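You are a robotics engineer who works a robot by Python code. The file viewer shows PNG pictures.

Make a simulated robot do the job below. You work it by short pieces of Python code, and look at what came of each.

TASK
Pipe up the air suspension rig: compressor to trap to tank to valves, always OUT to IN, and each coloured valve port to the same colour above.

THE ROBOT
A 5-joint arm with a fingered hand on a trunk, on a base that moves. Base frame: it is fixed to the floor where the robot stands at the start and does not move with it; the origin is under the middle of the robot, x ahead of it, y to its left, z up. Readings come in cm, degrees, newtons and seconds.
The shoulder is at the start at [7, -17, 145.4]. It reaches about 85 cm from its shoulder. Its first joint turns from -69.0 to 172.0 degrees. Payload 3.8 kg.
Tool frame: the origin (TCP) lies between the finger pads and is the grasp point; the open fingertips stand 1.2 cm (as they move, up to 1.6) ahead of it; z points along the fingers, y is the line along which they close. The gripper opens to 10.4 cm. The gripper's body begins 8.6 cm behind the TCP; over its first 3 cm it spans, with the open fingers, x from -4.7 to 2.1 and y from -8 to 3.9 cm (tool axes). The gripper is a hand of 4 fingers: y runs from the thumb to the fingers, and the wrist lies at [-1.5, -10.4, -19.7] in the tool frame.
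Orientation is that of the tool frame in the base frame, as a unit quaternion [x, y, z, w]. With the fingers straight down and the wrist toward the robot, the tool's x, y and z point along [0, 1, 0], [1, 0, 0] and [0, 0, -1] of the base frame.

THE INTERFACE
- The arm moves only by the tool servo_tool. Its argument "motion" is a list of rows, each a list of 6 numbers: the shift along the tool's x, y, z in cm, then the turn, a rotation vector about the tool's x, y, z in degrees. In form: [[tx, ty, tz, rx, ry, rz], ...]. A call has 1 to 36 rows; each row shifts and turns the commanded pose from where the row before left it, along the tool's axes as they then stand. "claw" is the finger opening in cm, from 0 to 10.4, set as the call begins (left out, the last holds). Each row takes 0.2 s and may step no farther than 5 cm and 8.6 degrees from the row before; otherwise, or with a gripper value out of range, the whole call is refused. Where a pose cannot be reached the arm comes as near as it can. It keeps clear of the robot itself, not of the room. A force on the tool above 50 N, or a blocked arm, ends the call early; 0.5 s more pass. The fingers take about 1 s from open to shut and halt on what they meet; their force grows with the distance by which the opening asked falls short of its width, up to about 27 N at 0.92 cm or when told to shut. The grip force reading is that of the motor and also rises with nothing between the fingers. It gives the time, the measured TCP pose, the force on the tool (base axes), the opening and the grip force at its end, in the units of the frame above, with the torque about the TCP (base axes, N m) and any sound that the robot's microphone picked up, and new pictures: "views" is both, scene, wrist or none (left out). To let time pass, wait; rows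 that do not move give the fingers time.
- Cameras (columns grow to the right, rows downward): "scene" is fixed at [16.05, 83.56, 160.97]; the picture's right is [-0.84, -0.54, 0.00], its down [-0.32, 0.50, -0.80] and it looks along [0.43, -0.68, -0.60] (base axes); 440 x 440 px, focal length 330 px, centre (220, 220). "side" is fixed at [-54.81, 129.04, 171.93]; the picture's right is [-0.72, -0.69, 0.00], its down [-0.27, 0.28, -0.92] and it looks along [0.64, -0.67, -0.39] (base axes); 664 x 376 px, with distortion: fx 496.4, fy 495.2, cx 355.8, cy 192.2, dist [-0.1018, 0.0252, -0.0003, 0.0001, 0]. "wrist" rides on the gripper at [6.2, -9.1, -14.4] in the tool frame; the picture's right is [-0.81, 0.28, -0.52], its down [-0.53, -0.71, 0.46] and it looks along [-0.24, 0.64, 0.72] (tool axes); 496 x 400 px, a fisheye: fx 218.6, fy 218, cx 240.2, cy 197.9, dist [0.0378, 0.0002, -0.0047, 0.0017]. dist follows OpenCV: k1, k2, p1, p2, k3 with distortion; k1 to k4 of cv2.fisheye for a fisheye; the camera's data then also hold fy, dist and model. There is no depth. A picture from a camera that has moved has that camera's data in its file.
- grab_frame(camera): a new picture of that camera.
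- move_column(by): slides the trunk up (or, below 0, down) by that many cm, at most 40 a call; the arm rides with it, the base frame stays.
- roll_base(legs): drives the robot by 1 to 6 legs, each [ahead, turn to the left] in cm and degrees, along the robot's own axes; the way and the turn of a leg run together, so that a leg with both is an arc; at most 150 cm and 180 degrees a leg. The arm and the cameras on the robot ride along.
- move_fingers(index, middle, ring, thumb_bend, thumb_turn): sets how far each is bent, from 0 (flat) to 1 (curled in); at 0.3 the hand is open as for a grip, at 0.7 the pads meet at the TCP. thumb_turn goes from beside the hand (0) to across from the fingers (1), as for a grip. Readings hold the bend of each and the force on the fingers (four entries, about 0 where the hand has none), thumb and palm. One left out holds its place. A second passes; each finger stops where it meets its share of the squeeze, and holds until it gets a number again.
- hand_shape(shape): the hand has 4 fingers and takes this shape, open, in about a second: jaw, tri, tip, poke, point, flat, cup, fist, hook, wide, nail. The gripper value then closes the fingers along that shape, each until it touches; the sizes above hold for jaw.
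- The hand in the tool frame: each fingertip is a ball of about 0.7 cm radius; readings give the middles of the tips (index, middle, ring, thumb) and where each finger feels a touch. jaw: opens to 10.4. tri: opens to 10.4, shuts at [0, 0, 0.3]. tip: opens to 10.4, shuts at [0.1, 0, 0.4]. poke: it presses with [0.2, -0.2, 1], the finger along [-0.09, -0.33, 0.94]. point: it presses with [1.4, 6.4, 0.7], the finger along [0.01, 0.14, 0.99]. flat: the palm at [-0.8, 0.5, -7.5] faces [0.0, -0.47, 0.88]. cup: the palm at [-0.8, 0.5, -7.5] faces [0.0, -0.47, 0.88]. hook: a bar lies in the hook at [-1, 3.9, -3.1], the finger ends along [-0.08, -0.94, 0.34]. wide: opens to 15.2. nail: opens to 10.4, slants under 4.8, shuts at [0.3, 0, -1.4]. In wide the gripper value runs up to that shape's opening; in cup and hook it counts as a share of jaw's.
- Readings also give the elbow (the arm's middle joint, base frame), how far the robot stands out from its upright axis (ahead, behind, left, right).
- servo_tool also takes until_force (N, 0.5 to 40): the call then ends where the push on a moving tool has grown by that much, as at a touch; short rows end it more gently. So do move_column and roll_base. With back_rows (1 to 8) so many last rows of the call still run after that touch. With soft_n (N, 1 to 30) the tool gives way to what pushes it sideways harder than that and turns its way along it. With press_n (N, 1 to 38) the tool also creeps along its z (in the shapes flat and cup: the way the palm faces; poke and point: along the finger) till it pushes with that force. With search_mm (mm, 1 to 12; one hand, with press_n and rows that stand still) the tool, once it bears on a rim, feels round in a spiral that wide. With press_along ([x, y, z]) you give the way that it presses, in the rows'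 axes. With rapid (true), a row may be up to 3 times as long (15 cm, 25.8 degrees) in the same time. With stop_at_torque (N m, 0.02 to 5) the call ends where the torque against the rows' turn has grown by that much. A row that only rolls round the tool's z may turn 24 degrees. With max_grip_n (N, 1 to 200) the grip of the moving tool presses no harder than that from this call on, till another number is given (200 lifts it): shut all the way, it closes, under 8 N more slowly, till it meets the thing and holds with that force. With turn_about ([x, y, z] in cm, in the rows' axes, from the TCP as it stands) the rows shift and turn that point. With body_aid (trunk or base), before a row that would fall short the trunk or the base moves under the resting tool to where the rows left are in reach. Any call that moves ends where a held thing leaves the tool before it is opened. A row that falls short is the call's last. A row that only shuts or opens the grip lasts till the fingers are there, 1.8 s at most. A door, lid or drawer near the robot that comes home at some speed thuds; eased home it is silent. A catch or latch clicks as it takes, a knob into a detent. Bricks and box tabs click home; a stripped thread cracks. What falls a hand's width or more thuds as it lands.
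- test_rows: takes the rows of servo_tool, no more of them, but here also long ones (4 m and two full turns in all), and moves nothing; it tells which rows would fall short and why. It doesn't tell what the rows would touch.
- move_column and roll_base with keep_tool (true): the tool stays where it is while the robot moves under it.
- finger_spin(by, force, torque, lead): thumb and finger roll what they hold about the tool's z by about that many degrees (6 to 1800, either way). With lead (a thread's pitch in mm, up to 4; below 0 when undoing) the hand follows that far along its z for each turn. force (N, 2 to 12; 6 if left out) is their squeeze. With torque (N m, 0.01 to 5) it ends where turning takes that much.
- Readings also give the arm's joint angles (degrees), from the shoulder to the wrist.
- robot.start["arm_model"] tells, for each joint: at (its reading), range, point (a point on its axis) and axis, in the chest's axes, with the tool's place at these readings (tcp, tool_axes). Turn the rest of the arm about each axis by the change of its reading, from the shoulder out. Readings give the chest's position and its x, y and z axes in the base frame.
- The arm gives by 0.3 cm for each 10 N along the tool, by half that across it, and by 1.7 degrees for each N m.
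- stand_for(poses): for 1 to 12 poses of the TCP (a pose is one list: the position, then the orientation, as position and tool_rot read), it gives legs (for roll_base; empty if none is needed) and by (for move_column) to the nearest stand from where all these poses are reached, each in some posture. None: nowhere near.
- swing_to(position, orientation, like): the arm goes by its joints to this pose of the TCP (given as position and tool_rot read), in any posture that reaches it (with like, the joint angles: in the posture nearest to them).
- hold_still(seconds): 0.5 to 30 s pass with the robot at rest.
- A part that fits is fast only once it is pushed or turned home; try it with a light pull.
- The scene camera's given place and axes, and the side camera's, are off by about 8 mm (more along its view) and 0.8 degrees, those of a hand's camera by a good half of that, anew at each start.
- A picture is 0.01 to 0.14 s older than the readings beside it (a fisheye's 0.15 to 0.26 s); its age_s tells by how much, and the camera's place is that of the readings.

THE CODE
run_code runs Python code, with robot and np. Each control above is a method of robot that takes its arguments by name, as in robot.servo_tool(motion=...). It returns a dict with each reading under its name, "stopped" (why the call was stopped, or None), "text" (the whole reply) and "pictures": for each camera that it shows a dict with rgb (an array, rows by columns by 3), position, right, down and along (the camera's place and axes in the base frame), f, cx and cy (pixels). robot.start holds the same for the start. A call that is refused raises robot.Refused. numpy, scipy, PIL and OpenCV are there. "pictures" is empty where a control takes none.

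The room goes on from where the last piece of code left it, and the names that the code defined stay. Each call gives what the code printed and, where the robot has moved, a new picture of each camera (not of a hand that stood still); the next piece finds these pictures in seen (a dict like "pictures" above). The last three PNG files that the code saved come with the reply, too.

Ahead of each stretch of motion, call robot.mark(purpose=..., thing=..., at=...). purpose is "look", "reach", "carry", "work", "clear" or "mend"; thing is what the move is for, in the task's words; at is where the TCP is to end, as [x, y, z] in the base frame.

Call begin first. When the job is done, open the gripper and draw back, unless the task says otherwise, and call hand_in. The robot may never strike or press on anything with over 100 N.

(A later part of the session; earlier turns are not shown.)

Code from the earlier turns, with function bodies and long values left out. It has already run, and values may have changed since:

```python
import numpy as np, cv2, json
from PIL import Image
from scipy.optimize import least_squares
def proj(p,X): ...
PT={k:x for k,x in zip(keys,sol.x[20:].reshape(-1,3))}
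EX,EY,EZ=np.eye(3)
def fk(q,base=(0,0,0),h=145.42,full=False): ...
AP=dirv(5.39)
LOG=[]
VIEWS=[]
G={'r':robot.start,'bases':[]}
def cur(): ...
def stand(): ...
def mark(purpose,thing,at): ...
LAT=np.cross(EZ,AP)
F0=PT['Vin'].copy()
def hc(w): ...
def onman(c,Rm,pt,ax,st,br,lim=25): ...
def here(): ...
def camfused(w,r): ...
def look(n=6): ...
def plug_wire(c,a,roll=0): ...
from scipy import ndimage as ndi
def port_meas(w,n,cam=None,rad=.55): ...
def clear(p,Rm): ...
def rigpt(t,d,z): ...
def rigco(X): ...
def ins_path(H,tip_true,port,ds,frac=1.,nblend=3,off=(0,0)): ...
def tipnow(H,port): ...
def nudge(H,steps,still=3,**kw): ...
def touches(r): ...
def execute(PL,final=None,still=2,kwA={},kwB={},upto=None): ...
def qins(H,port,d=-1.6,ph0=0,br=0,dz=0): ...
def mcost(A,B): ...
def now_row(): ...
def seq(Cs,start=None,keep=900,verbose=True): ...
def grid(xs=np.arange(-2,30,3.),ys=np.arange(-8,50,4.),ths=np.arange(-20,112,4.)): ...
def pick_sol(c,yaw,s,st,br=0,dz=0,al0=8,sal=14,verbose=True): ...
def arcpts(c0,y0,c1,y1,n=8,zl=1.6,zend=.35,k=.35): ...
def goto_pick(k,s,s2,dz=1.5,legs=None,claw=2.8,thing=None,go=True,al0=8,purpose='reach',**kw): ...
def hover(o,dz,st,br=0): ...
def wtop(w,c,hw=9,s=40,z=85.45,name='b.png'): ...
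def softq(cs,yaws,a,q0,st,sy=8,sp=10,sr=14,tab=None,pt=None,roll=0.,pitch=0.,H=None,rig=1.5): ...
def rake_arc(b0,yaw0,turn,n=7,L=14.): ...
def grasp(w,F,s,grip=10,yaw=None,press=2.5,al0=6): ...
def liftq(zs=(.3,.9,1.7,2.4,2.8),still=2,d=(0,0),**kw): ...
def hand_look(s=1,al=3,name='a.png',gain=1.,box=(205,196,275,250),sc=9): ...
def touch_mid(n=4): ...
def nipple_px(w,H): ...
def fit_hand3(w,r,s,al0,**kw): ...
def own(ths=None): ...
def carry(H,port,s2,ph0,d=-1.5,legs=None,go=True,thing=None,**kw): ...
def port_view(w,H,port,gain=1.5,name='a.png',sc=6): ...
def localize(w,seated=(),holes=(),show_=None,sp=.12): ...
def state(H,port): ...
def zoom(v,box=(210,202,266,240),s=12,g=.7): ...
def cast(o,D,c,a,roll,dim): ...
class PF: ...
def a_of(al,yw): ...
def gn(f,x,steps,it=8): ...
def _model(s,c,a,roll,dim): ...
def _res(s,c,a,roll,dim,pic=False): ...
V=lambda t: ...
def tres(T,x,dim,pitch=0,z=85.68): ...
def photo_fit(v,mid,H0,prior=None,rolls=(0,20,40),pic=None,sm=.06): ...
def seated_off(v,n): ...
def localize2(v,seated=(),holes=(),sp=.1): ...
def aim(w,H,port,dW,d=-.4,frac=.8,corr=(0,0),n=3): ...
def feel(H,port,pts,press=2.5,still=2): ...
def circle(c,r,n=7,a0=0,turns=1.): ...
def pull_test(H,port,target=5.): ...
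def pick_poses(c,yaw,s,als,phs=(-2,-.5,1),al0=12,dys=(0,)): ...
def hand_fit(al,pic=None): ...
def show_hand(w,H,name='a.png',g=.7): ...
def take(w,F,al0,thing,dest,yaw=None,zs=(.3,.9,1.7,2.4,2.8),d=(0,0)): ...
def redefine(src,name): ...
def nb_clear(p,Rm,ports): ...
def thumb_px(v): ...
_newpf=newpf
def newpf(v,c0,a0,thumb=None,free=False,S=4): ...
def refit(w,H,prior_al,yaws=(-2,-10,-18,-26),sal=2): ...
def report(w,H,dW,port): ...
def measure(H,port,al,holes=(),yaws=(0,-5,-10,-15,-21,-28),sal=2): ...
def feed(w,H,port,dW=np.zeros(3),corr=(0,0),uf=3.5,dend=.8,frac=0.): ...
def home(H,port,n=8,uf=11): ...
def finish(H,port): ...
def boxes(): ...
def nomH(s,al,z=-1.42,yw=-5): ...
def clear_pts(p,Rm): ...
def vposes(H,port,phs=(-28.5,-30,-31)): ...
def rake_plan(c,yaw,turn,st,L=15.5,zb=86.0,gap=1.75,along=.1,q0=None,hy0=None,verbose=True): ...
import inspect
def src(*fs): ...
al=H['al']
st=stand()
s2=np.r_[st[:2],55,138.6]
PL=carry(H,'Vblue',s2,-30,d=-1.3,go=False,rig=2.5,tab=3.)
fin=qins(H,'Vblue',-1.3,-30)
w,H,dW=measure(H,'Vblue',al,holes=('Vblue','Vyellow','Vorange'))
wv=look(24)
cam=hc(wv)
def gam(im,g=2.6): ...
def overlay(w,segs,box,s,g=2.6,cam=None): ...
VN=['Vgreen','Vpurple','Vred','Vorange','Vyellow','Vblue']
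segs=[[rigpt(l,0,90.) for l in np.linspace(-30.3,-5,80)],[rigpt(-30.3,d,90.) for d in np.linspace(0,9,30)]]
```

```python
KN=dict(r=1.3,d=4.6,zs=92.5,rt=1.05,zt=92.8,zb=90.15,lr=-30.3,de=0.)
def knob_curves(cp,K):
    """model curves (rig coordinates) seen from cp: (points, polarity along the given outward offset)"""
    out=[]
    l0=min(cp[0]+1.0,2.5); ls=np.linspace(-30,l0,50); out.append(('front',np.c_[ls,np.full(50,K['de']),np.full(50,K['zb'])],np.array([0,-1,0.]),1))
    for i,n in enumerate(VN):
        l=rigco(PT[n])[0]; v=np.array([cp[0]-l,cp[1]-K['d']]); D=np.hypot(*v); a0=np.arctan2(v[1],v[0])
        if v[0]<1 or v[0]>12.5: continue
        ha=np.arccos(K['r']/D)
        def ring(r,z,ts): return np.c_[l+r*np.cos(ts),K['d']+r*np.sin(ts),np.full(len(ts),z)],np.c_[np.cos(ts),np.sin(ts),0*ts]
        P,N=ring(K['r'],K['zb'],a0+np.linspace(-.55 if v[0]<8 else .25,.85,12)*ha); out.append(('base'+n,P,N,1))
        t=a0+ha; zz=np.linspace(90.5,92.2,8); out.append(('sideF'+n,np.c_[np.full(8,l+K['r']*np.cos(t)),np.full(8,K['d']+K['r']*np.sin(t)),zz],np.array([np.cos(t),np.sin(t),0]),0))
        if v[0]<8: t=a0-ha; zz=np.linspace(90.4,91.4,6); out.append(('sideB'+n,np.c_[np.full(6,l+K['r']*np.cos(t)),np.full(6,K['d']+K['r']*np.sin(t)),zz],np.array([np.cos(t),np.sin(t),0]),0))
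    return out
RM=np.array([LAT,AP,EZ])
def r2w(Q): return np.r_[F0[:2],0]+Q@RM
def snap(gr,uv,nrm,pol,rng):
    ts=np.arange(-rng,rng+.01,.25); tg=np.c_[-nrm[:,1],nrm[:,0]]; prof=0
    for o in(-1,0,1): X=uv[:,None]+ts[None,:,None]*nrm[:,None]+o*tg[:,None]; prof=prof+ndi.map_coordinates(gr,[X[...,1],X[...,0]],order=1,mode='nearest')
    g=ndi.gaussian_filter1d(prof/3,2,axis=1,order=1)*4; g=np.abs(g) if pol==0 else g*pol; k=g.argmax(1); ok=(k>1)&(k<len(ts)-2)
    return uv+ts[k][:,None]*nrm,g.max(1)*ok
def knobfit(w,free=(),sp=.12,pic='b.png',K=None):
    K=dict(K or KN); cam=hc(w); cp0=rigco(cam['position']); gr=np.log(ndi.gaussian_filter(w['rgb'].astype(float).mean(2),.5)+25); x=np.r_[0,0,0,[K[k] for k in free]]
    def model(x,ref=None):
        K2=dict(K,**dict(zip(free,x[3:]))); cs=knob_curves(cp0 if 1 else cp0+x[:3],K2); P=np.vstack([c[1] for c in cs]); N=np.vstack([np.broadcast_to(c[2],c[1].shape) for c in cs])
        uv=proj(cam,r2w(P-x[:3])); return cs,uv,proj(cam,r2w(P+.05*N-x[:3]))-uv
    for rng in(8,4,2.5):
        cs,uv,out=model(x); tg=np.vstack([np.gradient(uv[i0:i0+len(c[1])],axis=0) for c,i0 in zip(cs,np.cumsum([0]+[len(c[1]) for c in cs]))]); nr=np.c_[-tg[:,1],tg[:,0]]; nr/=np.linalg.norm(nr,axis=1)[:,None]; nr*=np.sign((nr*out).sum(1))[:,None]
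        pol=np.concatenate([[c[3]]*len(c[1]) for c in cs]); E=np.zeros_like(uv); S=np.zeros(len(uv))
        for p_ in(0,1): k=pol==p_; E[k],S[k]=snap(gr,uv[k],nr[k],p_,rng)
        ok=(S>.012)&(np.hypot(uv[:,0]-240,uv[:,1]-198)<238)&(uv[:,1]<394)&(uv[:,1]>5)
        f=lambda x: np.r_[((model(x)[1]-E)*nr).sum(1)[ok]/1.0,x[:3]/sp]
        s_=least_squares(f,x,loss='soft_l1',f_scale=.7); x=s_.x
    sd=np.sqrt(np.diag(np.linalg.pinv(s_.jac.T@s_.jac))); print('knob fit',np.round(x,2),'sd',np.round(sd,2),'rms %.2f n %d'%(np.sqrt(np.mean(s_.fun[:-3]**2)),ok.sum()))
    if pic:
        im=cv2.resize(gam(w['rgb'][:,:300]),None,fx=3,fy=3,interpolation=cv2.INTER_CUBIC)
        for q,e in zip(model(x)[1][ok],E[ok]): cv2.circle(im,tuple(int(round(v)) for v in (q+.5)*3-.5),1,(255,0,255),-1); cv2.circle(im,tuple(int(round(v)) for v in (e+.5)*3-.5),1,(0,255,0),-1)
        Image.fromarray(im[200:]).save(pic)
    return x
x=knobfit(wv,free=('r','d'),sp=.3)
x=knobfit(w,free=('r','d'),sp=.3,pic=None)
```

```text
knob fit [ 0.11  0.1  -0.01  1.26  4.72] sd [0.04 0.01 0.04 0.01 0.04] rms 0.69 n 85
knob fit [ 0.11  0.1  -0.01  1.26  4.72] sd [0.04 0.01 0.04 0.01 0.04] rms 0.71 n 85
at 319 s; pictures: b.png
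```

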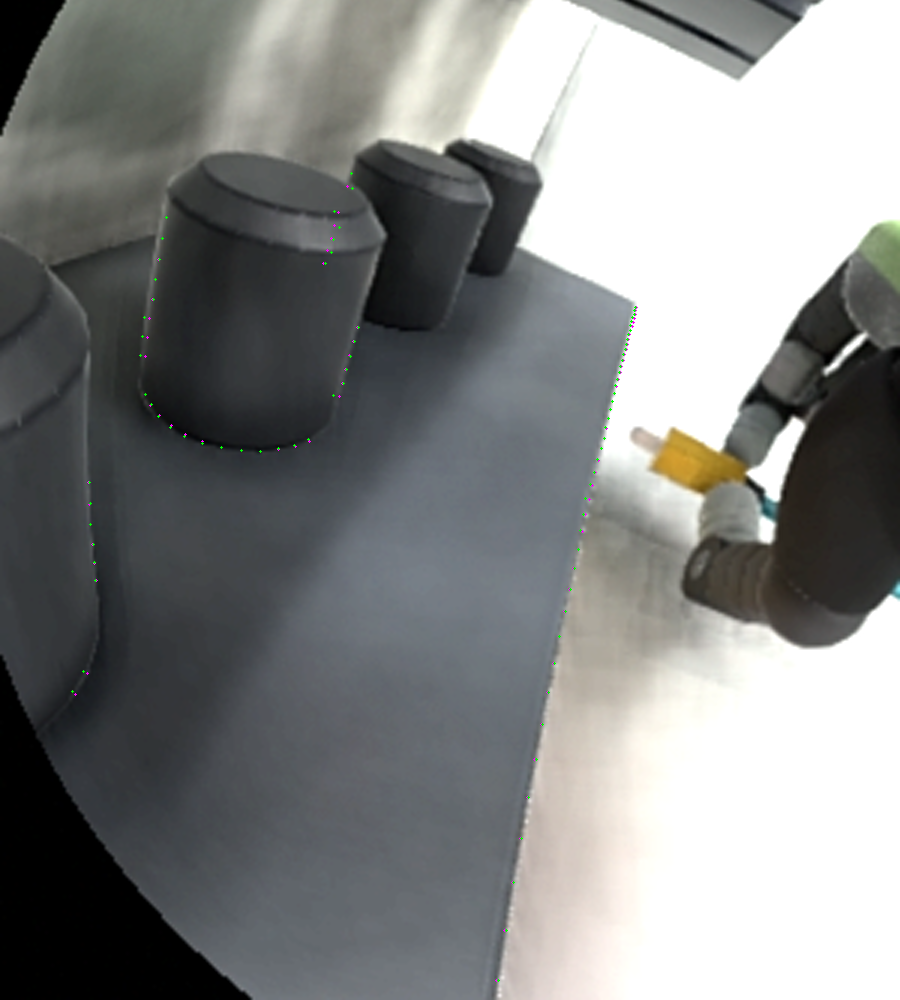

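```python
def knob_curves(cp,K):
    out=[]
    l0=min(cp[0]-2.0,2.5); ls=np.linspace(-30,l0,30); out.append(('front',np.c_[ls,np.full(30,K['de']),np.full(30,K['zb'])],np.array([0,-1,0.]),1)); first=True
    for i,n in enumerate(VN):
        l=rigco(PT[n])[0]; v=np.array([cp[0]-l,cp[1]-K['d']]); D=np.hypot(*v); a0=np.arctan2(v[1],v[0])
        if v[0]<1 or v[0]>17: continue
        ha=np.arccos(K['r']/D); full=v[0]<7.5
        def ring(r,z,ts): return np.c_[l+r*np.cos(ts),K['d']+r*np.sin(ts),np.full(len(ts),z)],np.c_[np.cos(ts),np.sin(ts),0*ts]
        P,N=ring(K['r'],K['zb'],a0+np.linspace(-.8,.6 if full else -.15,12 if full else 7)*ha); out.append(('base'+n,P,N,1))
        t=a0-ha; zz=np.linspace(90.5,91.6 if full else 91.9,6); out.append(('sideF'+n,np.c_[np.full(6,l+K['r']*np.cos(t)),np.full(6,K['d']+K['r']*np.sin(t)),zz],np.array([np.cos(t),np.sin(t),0]),0))
        if full: t=a0+ha; zz=np.linspace(90.5,92.,6); out.append(('sideB'+n,np.c_[np.full(6,l+K['r']*np.cos(t)),np.full(6,K['d']+K['r']*np.sin(t)),zz],np.array([np.cos(t),np.sin(t),0]),0))
    return out
x=knobfit(wv,free=('r','d'),sp=.3)
x=knobfit(w,free=('r','d'),sp=.3,pic=None)
# compare with earlier views in which the holes are visible
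for v,r in VIEWS[-5:-2]:
    print(r['time_s'],np.round(rigco(hc(v)['position']),1),[(n,np.round(port_meas(v,n)[2],2).tolist(),round(port_meas(v,n)[1],2)) for n in VN if 8<proj(hc(v),PT[n])[0]<480 and 8<proj(hc(v),PT[n])[1]<392])
    knobfit(v,sp=.3,pic=None,K=dict(KN,r=x[3],d=x[4])) if r['time_s']>302 else None
```

```text
knob fit [ 0.14  0.1  -0.    1.29  4.77] sd [0.03 0.01 0.03 0.01 0.03] rms 0.65 n 90
knob fit [ 0.14  0.1  -0.    1.29  4.77] sd [0.03 0.01 0.03 0.01 0.03] rms 0.65 n 90
303.3 [ -5.   -5.1 100.5] [('Vgreen', [-0.0, -0.55], 0.15), ('Vpurple', [0.22, -0.5], 0.05), ('Vred', [0.37, -0.4], -0.01), ('Vorange', [-0.53, 0.03], -0.06), ('Vyellow', [-0.53, 0.15], 0.15), ('Vblue', [-0.53, -0.15], 0.05)]
knob fit [-0.    0.41 -0.11] sd [0.08 0.05 0.09] rms 0.58 n 53
303.3 [ -5.   -5.1 100.5] [('Vgreen', [-0.0, -0.55], 0.15), ('Vpurple', [0.22, -0.5], 0.06), ('Vred', [0.37, -0.4], -0.01), ('Vorange', [-0.53, 0.03], -0.06), ('Vyellow', [-0.53, 0.15], 0.15), ('Vblue', [-0.53, -0.15], 0.06)]
knob fit [-0.01  0.41 -0.12] sd [0.08 0.05 0.09] rms 0.54 n 53
307.9 [ -6.9  -3.5 102.9] [('Vgreen', [-0.0, -0.55], 0.13), ('Vpurple', [0.15, -0.52], 0.23), ('Vred', [0.27, -0.47], 0.27), ('Vorange', [0.37, -0.4], 0.17), ('Vyellow', [0.45, -0.3], 0.08), ('Vblue', [-0.35, 0.0], 0.0)]
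knob fit [ 0.    0.21 -0.15] sd [0.04 0.02 0.06] rms 0.52 n 82
at 319 s; pictures: b.png
```

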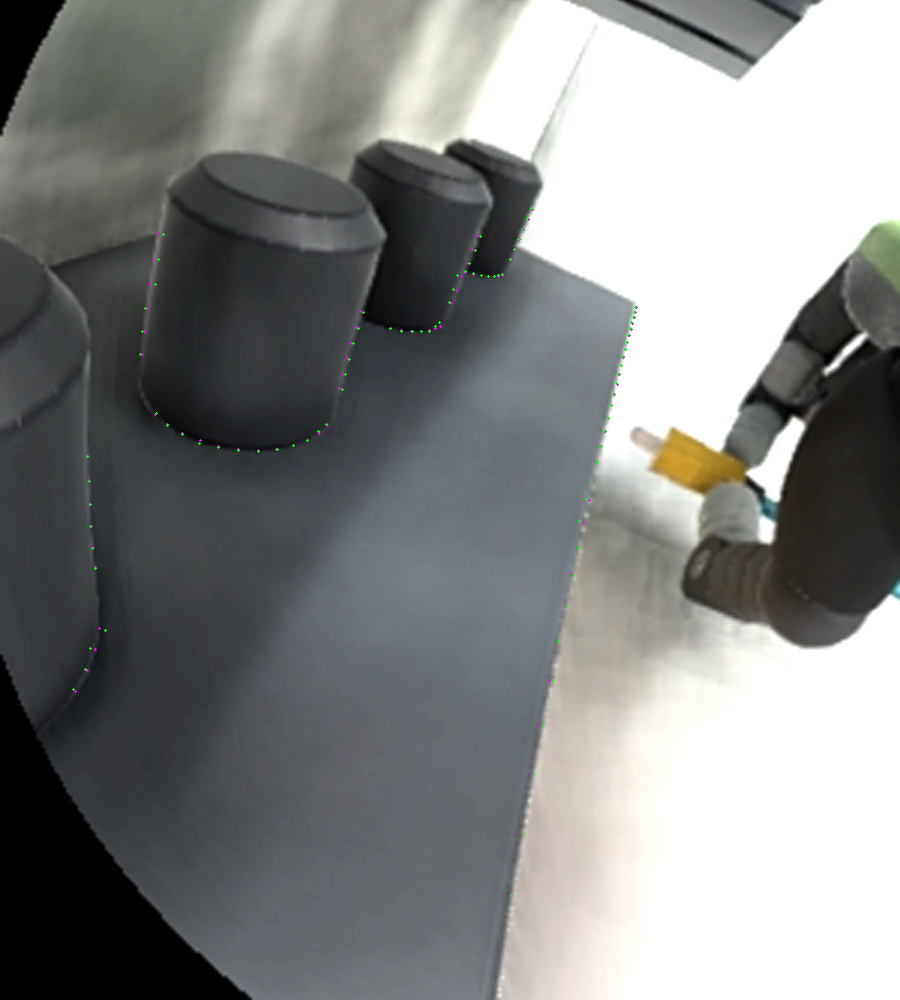

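```python
KN.update(r=1.29,d=4.77)
rows=[]
for v,r in (VIEWS[-6],VIEWS[-5],VIEWS[-3]):
    ims=[]
    for n in VN:
        im=port_meas(v,n)[3]; im=cv2.resize(gam(im,1.5),None,fx=1.5,fy=1.5); cv2.drawMarker(im,(90,90),(255,255,255),0,12); ims.append(im)
    rows.append(np.hstack(ims)); print(r['time_s'],rigco(hc(v)['position']))
Image.fromarray(np.vstack(rows)).save('a.png')
```

```text
300.2 [-10.33 -15.04 103.27]
303.3 [ -4.97  -5.14 100.54]
307.9 [ -6.9   -3.53 102.89]
at 319 s; pictures: a.png
```

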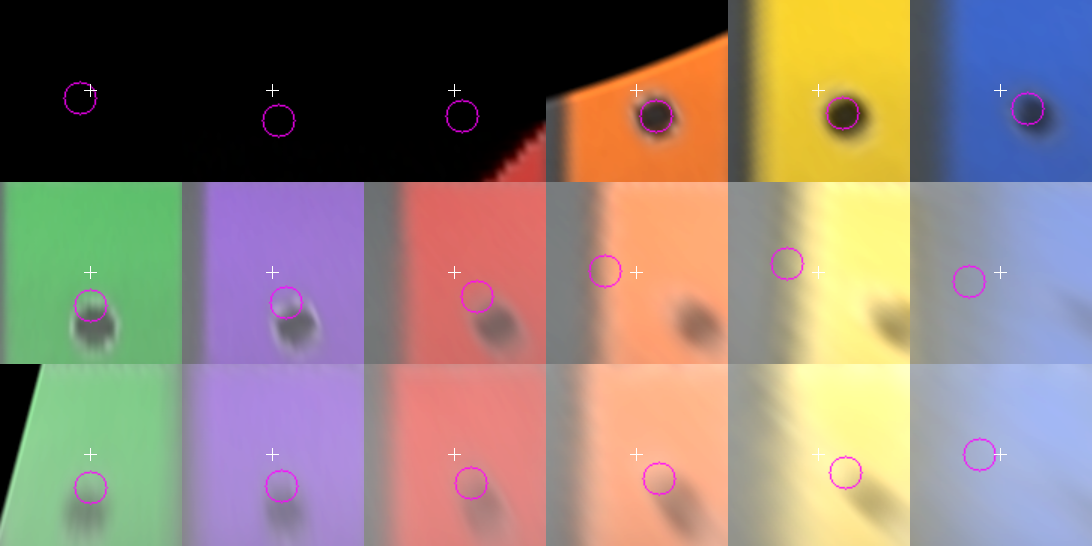

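```python
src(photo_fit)
for r in LOG[-48:]:
    t=touches(r)
    if t[0] is not None and t[3] is not None: tp=np.array(r['fingertips']); print(round(r['time_s']),r['grip_width'],r['grasp_force'],t[0],t[3],tp[0].tolist(),tp[3].tolist())
```

```text
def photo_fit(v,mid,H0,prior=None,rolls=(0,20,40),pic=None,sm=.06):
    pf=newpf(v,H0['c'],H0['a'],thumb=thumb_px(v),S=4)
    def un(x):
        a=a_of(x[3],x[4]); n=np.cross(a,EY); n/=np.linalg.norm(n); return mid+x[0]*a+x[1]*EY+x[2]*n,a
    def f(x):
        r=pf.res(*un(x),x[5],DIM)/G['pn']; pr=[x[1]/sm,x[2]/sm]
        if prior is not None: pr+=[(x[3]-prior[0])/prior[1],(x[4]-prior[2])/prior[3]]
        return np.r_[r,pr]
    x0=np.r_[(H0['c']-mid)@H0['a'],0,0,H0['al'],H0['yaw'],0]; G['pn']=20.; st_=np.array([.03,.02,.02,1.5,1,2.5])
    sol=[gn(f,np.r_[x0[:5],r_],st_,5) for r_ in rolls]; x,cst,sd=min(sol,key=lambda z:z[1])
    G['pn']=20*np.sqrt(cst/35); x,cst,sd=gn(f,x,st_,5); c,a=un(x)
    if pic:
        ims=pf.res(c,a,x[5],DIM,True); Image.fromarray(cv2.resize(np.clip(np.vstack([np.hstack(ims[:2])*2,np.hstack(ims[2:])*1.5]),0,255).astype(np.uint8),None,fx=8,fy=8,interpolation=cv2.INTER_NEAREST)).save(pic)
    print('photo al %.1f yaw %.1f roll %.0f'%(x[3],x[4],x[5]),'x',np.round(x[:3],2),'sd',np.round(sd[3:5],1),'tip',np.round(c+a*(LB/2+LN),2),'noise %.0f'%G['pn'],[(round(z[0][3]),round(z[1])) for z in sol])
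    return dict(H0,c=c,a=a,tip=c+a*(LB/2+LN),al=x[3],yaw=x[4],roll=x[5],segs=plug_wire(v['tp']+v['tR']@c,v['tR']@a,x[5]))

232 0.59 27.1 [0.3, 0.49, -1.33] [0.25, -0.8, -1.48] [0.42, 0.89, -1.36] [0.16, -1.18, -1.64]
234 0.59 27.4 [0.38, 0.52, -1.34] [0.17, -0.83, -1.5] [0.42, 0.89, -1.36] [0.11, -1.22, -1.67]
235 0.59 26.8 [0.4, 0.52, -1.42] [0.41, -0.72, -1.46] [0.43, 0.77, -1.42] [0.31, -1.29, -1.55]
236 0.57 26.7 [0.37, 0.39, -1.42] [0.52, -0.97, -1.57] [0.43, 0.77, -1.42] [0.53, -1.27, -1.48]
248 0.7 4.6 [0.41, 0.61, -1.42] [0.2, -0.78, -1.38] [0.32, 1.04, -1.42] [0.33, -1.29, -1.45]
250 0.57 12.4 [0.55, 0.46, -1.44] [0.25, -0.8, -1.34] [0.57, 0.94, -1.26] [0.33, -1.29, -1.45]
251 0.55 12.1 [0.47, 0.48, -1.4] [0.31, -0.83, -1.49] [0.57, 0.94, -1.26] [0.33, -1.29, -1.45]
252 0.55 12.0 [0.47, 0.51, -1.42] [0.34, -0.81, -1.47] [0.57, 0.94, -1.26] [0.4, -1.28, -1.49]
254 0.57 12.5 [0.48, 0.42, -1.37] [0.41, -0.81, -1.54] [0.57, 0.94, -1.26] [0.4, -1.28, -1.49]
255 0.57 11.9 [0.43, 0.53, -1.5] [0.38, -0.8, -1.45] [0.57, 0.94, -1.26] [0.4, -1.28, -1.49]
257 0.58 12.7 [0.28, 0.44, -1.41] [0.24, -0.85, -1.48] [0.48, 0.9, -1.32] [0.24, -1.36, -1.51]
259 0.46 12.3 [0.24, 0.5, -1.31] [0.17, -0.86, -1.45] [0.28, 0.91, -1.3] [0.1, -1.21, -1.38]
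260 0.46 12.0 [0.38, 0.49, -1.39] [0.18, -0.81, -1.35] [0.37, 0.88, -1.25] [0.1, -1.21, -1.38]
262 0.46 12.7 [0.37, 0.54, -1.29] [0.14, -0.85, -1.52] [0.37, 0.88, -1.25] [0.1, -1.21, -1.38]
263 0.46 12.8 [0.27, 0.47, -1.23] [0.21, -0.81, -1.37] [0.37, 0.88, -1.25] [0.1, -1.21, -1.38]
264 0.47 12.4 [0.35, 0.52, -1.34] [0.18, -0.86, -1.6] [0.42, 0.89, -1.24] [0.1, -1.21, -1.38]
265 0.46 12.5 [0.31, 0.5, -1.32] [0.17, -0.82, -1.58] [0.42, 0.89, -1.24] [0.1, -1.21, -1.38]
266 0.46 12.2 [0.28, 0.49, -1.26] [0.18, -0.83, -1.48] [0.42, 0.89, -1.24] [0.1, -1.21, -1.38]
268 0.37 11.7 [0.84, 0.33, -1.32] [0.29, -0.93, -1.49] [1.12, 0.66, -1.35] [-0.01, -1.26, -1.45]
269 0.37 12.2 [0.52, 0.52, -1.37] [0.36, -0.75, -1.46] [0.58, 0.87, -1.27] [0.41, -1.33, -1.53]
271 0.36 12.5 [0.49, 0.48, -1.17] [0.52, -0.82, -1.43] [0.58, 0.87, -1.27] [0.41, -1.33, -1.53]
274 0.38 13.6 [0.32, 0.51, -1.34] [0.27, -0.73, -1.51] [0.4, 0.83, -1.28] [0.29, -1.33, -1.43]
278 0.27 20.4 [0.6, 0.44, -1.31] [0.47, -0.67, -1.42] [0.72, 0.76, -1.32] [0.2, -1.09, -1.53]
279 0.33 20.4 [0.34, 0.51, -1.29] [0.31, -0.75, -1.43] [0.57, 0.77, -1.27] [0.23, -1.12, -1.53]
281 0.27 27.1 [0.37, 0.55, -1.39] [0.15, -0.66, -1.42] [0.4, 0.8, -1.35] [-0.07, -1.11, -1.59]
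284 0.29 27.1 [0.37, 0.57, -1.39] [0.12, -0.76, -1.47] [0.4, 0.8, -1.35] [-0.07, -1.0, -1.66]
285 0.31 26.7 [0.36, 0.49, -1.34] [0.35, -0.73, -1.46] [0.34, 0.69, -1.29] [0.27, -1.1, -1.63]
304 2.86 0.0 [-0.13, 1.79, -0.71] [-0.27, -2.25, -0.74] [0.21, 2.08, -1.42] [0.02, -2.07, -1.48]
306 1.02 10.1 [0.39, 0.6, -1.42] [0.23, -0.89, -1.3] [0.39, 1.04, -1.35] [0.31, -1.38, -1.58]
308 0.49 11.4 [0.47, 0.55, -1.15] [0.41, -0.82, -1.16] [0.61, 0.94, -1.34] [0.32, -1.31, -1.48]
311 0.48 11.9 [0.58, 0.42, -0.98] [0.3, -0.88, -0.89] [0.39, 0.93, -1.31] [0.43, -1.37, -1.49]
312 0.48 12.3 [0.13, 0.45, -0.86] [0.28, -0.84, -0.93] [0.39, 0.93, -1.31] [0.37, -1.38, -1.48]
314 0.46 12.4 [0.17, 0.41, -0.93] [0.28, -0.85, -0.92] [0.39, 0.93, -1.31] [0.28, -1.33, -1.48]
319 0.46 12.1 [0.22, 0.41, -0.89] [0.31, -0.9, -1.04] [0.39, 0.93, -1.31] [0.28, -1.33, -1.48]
at 319 s; pictures: none, as the robot has not moved
```

```python
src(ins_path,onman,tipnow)
def measureV(H,port,al,yaws=(5,0,-5,-10,-15,-21),sal=2,pic=None):
    w=look(12); H=refit(w,H,al,yaws,sal); x=knobfit(w,sp=.25,pic=pic); dW=x[:3]@RM; report(w,H,dW,port); show_hand(w,H)
    G['dW']=w['tp']+w['tR']@H['tip']+dW-(lambda p,Rm:p+Rm@H['tip'])(*here()); return w,H,dW
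w,H,dW=measureV(H,'Vblue',al)
tt=w['tp']+w['tR']@H['tip']+dW
for fr in(0,.4,.8):
    ps=ins_path(H,tt,'Vblue',[-.9,-.6,-.3,0,.5,1.1],frac=fr,nblend=3); print(fr,[(np.round(clear(*x),1).tolist(),round(np.degrees(np.arcsin(-x[1][2,1])))) for x in ps])
```

```text
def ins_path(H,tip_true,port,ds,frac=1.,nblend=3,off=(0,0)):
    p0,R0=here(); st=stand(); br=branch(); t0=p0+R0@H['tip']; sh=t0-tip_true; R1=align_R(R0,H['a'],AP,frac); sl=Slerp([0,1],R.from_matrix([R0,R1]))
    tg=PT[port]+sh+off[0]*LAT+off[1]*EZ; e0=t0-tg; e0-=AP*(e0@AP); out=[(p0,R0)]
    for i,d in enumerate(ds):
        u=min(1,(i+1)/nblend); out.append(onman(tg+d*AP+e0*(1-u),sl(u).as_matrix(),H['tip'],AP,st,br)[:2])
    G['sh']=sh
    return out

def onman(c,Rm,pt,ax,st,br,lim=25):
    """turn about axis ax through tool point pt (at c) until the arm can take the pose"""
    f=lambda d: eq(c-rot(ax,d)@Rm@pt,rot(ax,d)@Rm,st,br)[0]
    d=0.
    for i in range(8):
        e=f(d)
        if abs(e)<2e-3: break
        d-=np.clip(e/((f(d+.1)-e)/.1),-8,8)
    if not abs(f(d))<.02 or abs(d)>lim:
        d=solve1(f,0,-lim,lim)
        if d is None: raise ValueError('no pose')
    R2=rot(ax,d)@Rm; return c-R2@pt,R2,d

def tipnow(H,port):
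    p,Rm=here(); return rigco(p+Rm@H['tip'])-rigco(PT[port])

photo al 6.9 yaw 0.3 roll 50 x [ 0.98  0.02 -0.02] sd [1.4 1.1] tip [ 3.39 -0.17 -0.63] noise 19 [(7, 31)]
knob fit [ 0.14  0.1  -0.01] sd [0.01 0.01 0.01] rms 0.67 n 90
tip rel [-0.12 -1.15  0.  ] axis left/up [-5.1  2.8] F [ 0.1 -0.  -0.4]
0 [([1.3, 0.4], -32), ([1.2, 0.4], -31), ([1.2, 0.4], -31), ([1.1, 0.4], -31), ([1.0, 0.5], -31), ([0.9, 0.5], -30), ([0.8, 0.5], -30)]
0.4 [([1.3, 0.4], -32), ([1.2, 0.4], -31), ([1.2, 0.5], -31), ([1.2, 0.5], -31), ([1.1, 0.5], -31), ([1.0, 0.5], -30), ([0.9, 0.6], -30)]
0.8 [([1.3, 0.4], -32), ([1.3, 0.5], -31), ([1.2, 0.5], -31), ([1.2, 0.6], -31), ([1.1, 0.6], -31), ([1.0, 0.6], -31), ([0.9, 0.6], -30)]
at 319 s; pictures: a.png
```

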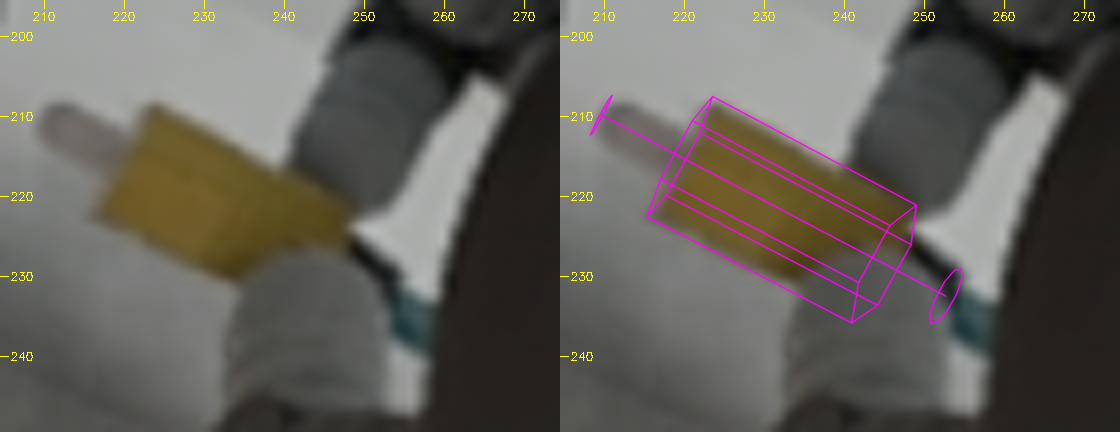

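```python
feed(w,H,'Vblue',dW,uf=3.,frac=.5,dend=.75)
w,H,dW=measureV(H,'Vblue',al,pic='b.png')
```

```text
clear [0.97 0.41]
t 321.7 None | tip [ 0.01  0.11 -0.06] F lat/in/up [-0.1 -1.5  0.1] gf 12.2 w 0.49 [] [0.23, 0.4, -0.89] [0.22, -0.76, -0.98]
['a touch in row 8; it went on from row 11'] 10
photo al 5.9 yaw 6.5 roll 49 x [ 1.04 -0.02  0.03] sd [1.8 2. ] tip [ 3.38  0.15 -0.58] noise 26 [(6, 58)]
knob fit [0.2  0.17 0.04] sd [0.02 0.01 0.02] rms 0.70 n 86
tip rel [-0.22  0.19  0.16] axis left/up [-7.5  5.5] F [-0.1 -1.5  0.1]
at 322 s; pictures: scene, wrist, side, b.png, a.png
```

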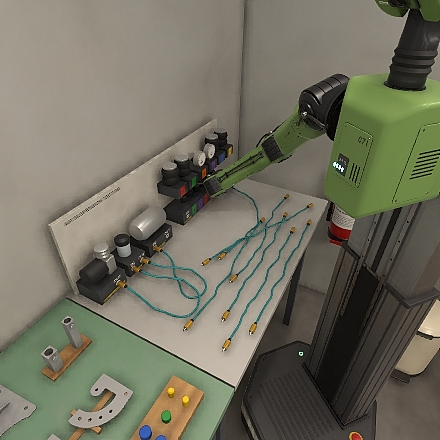

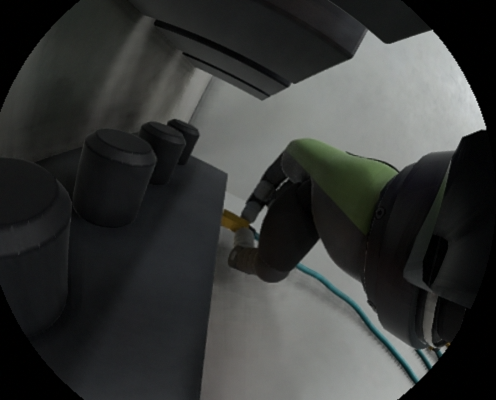

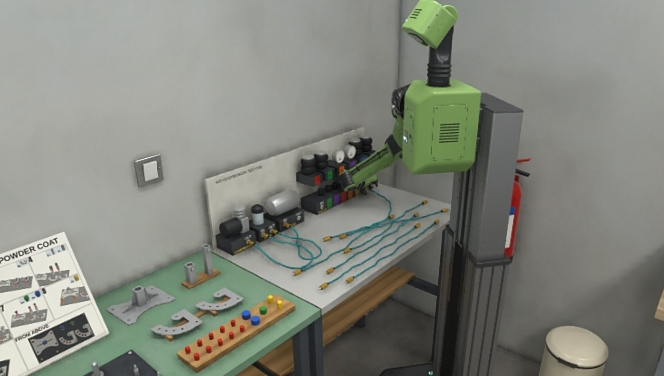

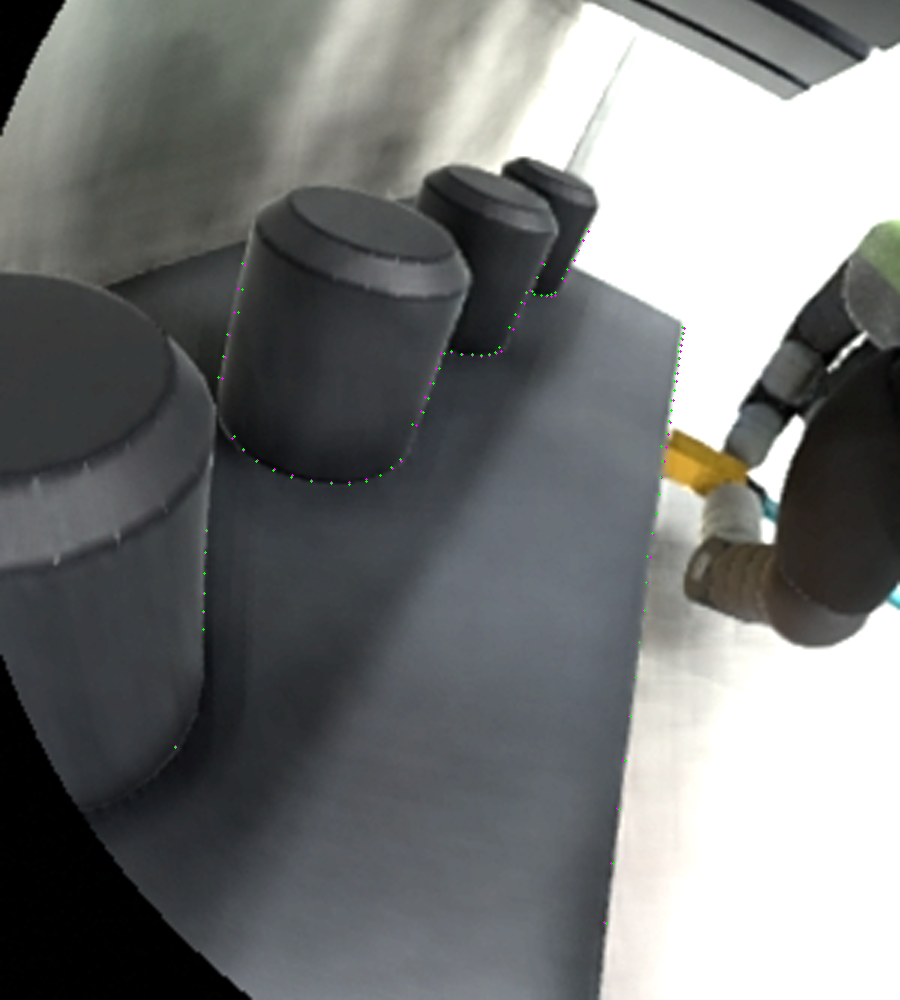

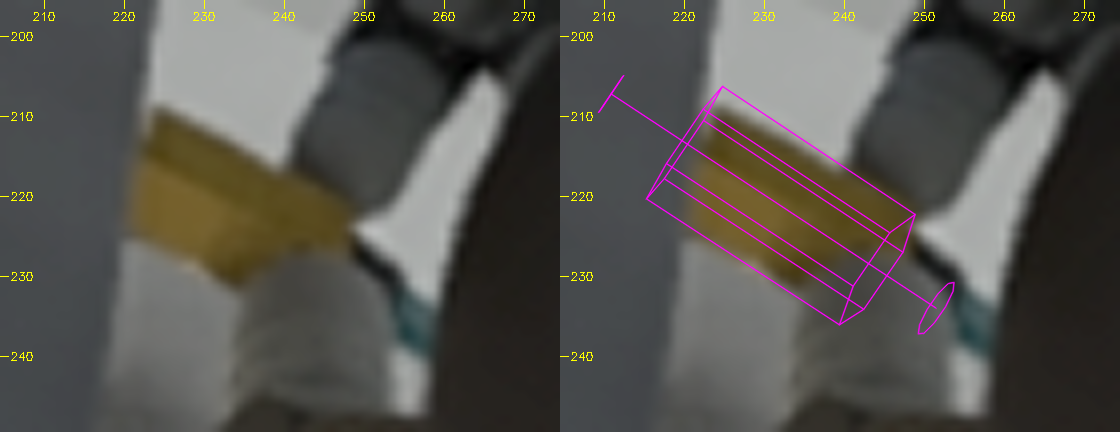

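```python
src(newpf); 
pf=newpf(w,H['c'],H['a'],thumb=thumb_px(w),S=3); print(type(pf),[k for k in pf.__dict__]); 
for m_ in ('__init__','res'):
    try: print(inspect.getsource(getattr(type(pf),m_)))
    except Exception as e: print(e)
```

```text
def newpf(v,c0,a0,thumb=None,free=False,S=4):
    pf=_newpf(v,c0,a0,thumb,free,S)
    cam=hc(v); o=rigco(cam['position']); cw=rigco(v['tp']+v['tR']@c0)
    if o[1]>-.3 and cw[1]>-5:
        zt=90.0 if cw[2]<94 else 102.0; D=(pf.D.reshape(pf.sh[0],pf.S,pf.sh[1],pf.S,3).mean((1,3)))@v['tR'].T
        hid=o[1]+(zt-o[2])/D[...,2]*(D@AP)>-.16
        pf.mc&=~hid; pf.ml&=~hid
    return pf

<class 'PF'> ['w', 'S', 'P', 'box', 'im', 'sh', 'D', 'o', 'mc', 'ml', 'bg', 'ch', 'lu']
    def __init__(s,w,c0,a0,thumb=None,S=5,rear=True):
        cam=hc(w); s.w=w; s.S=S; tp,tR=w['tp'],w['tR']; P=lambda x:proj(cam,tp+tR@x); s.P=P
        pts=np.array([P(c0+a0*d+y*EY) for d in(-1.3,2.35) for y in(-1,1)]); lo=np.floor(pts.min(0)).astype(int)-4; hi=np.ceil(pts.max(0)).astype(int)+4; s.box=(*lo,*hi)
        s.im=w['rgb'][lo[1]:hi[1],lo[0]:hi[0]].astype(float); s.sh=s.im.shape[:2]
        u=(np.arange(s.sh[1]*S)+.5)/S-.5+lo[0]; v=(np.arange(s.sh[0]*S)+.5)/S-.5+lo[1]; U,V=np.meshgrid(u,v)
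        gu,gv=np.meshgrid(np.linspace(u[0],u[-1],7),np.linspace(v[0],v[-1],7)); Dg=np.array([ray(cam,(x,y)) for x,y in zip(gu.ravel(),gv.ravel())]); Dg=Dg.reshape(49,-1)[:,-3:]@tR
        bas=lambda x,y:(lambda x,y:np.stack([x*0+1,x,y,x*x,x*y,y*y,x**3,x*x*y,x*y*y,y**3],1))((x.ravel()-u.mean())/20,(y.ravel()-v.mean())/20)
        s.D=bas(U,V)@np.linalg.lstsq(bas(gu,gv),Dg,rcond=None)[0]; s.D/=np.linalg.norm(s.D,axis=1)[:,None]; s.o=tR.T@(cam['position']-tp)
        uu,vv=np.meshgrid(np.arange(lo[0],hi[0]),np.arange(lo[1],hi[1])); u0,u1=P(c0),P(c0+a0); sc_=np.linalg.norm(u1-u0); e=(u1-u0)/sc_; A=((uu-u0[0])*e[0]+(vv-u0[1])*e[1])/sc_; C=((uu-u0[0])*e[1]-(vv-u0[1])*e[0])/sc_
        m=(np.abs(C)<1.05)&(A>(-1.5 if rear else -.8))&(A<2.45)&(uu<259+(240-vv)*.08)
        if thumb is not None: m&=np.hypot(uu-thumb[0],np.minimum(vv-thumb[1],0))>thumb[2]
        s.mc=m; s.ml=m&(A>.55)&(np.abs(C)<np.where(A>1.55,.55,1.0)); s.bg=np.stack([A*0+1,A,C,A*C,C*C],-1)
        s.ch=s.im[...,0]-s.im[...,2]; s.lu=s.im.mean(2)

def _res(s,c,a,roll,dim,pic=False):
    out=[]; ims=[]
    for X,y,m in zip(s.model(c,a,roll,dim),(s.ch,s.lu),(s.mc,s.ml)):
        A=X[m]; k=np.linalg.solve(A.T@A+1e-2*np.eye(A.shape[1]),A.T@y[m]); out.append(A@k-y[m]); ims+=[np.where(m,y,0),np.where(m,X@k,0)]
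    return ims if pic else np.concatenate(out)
at 322 s; pictures: none, as the robot has not moved
```

```python
G['occ']=0.
def newpf(v,c0,a0,thumb=None,free=False,S=4):
    pf=_newpf(v,c0,a0,thumb,free,S)
    cam=hc(v); o=rigco(cam['position']); cw=rigco(v['tp']+v['tR']@c0)
    if o[1]>-.5 and cw[1]>-5:
        zt=90.15 if cw[2]<94 else 102.1; D=(pf.D.reshape(pf.sh[0],pf.S,pf.sh[1],pf.S,3).mean((1,3)))@v['tR'].T
        hid=o[1]+(zt-o[2])/D[...,2]*(D@AP)>-.13-G['occ']
        pf.mc&=~hid; pf.ml&=~hid
    return pf
def measureV(H,port,al,yaws=(5,0,-5,-10,-15,-21),sal=2,pic=None):
    w=look(12); x=knobfit(w,sp=.25,pic=pic); G['occ']=x[1]; H=refit(w,H,al,yaws,sal); dW=x[:3]@RM; report(w,H,dW,port); show_hand(w,H)
    G['dW']=w['tp']+w['tR']@H['tip']+dW-(lambda p,Rm:p+Rm@H['tip'])(*here()); return w,H,dW
a_=a_of(6.9,.3); H=dict(H,a=a_,tip=np.array([3.39,-.17,-.63]),c=np.array([3.39,-.17,-.63])-2.1*a_,al=6.9,yaw=.3); H0=H
w,H,dW=measureV(H,'Vblue',al,sal=1)
```

```text
knob fit [0.2  0.17 0.04] sd [0.02 0.01 0.02] rms 0.70 n 86
photo al 6.6 yaw 4.1 roll 51 x [1.04 0.02 0.01] sd [1.  1.4] tip [ 3.39  0.06 -0.56] noise 9 [(7, 7)]
tip rel [-0.15  0.21  0.09] axis left/up [-5.8  3.8] F [-0.1 -1.5  0.1]
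at 322 s; pictures: a.png
```

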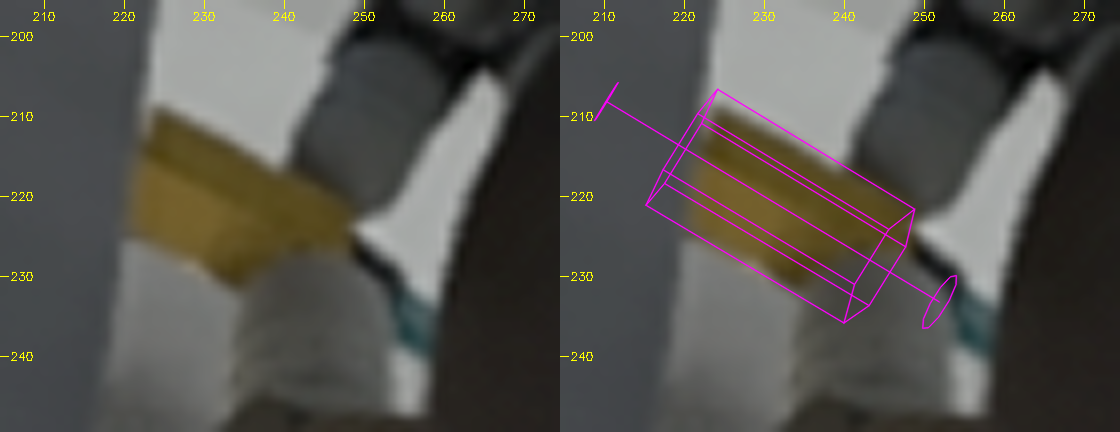

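```python
H=H0; G['dW']=w['tp']+w['tR']@H['tip']+dW-(lambda p,Rm:p+Rm@H['tip'])(*here()); state(H,'Vblue')
cc=(-.04,.02); feel(H,'Vblue',[cc]+circle(cc,.16,6,90)+[cc])
def peek(H,port,old=None):
    w=look(10); x=knobfit(w,sp=.25,pic=None); G['occ']=x[1]; dW=x[:3]@RM; report(w,H,dW,port); H['segs']=plug_wire(w['tp']+w['tR']@H['c'],w['tR']@H['a'],H['roll']); show_hand(w,H)
    G['dW']=w['tp']+w['tR']@H['tip']+dW-(lambda p,Rm:p+Rm@H['tip'])(*here()); return w,dW
w,dW=peek(H,'Vblue')
```

```text
t 321.7 None | tip [0.08 0.22 0.04] F lat/in/up [-0.1 -1.5  0.1] gf 12.2 w 0.49 [] [0.23, 0.4, -0.89] [0.22, -0.76, -0.98]
t 324.2 None | tip [0.04 0.35 0.12] F lat/in/up [ 0.5 -2.1 -0.6] gf 16.1 w 0.39 [] [0.23, 0.4, -0.83] [0.35, -0.81, -0.86]
[]
knob fit [0.29 0.09 0.01] sd [0.02 0.01 0.02] rms 0.69 n 86
tip rel [0.14 0.24 0.07] axis left/up [-2.6  1.5] F [ 0.5 -2.1 -0.6]
at 324 s; pictures: scene, wrist, side, a.png
```

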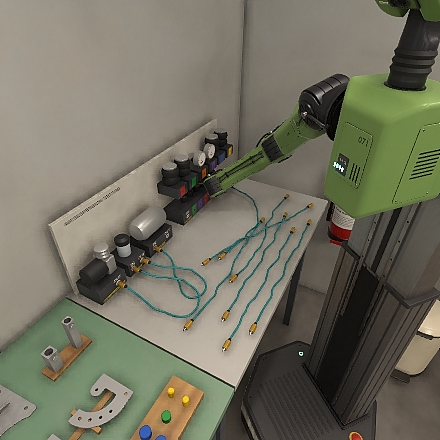

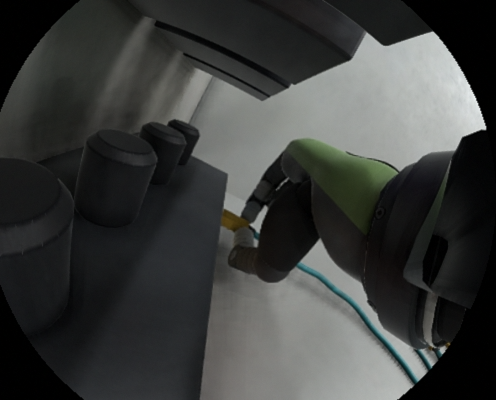

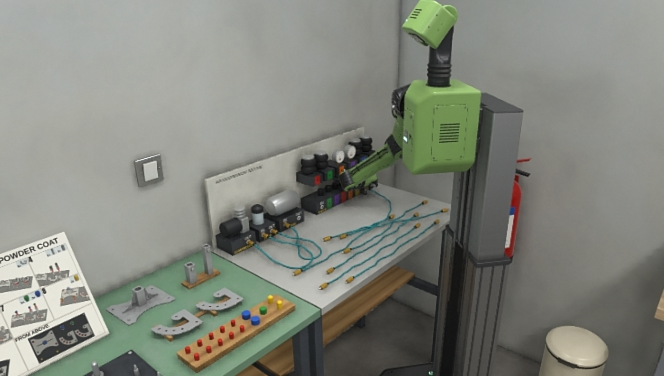

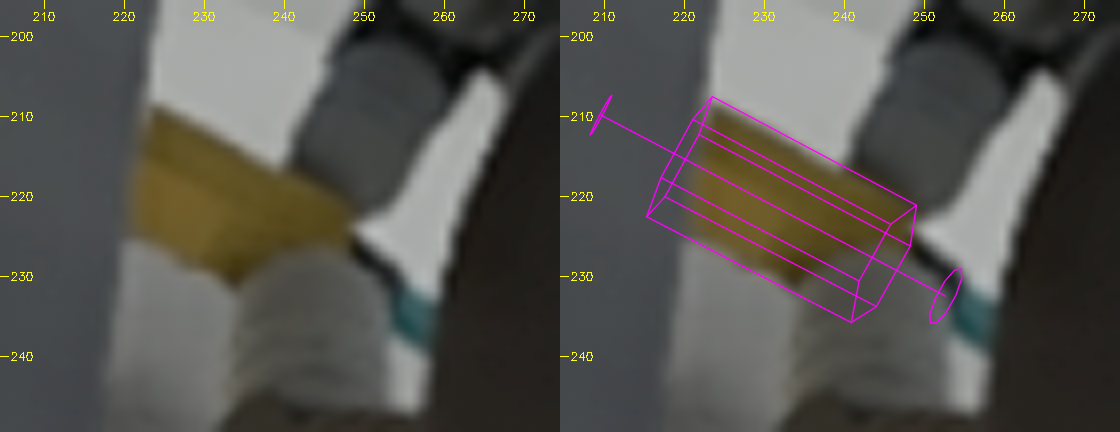

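```python
mark('work','push the plug into the blue valve port',cur()[0]+.8*AP)
nudge(H,[(0.,.12*i,-.06*min(1,i/2)) for i in range(1,7)],still=2,until_force=8); state(H,'Vblue'); w,dW=peek(H,'Vblue')
```

```text
t 326.2 stopped in row 8: the force on the tool changed by as much as was asked; the commanded pose now lies on the row's line, as far along as the tool got | tip [ 0.03  0.39 -0.04] F lat/in/up [ 0.3 -8.1 -0.8] gf 27.8 w 0.4 [] [0.25, 0.29, -0.79] [0.18, -0.88, -0.91]
knob fit [0.24 0.2  0.02] sd [0.02 0.01 0.01] rms 0.59 n 84
tip rel [-0.03  0.47 -0.02] axis left/up [-3.   1.6] F [ 0.3 -8.1 -0.8]
at 326 s; pictures: scene, wrist, side, a.png
```

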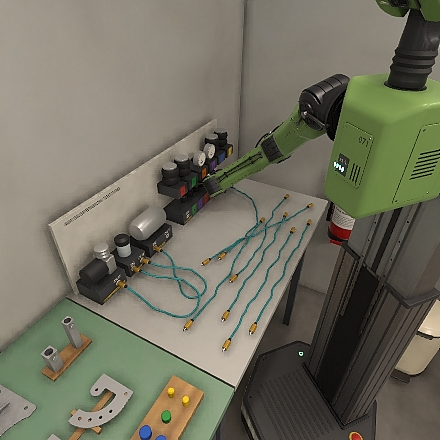

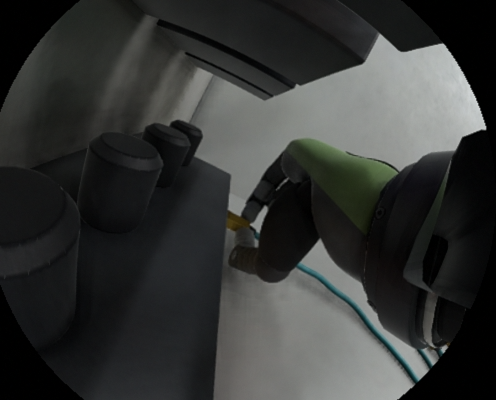

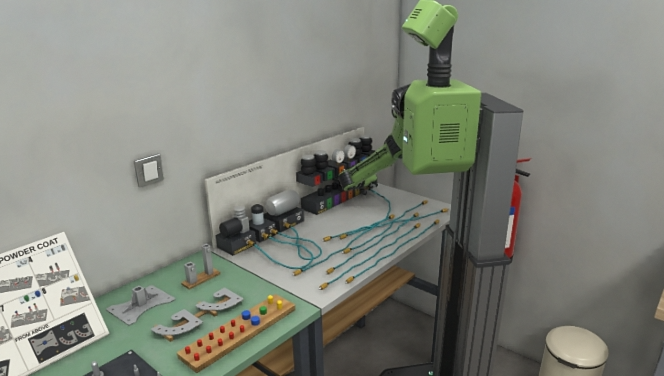

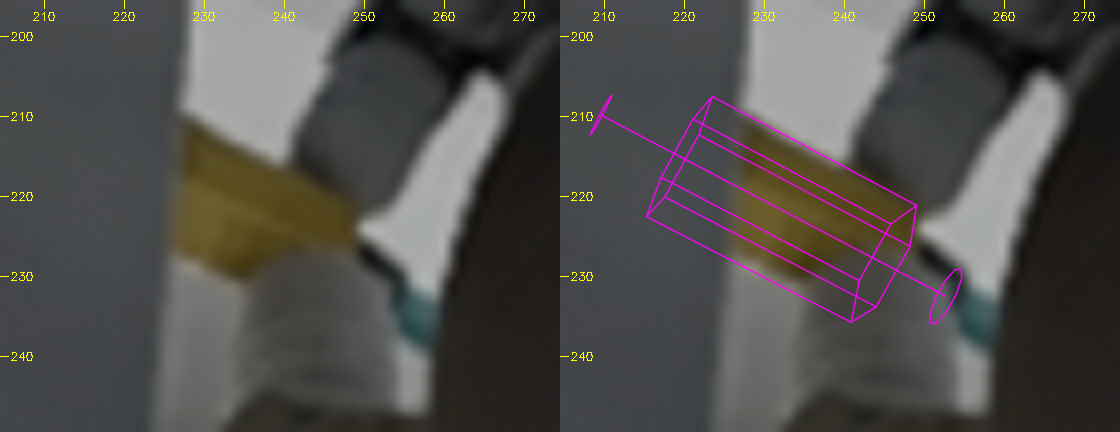

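```python
ok=home(H,'Vblue'); w,dW=peek(H,'Vblue'); print(ok)
```

```text
t 328.7 None | tip [-0.09  0.69 -0.09] F lat/in/up [-0.9 -4.7  2.4] gf 27.1 w 0.43 [] [0.17, 0.53, -0.88] [0.05, -0.81, -0.91]
knob fit [0.2  0.17 0.04] sd [0.02 0.01 0.02] rms 0.97 n 81
tip rel [-0.12  0.71 -0.08] axis left/up [-2.9  1.5] F [-0.9 -4.7  2.4]
False
at 329 s; pictures: scene, wrist, side, a.png
```

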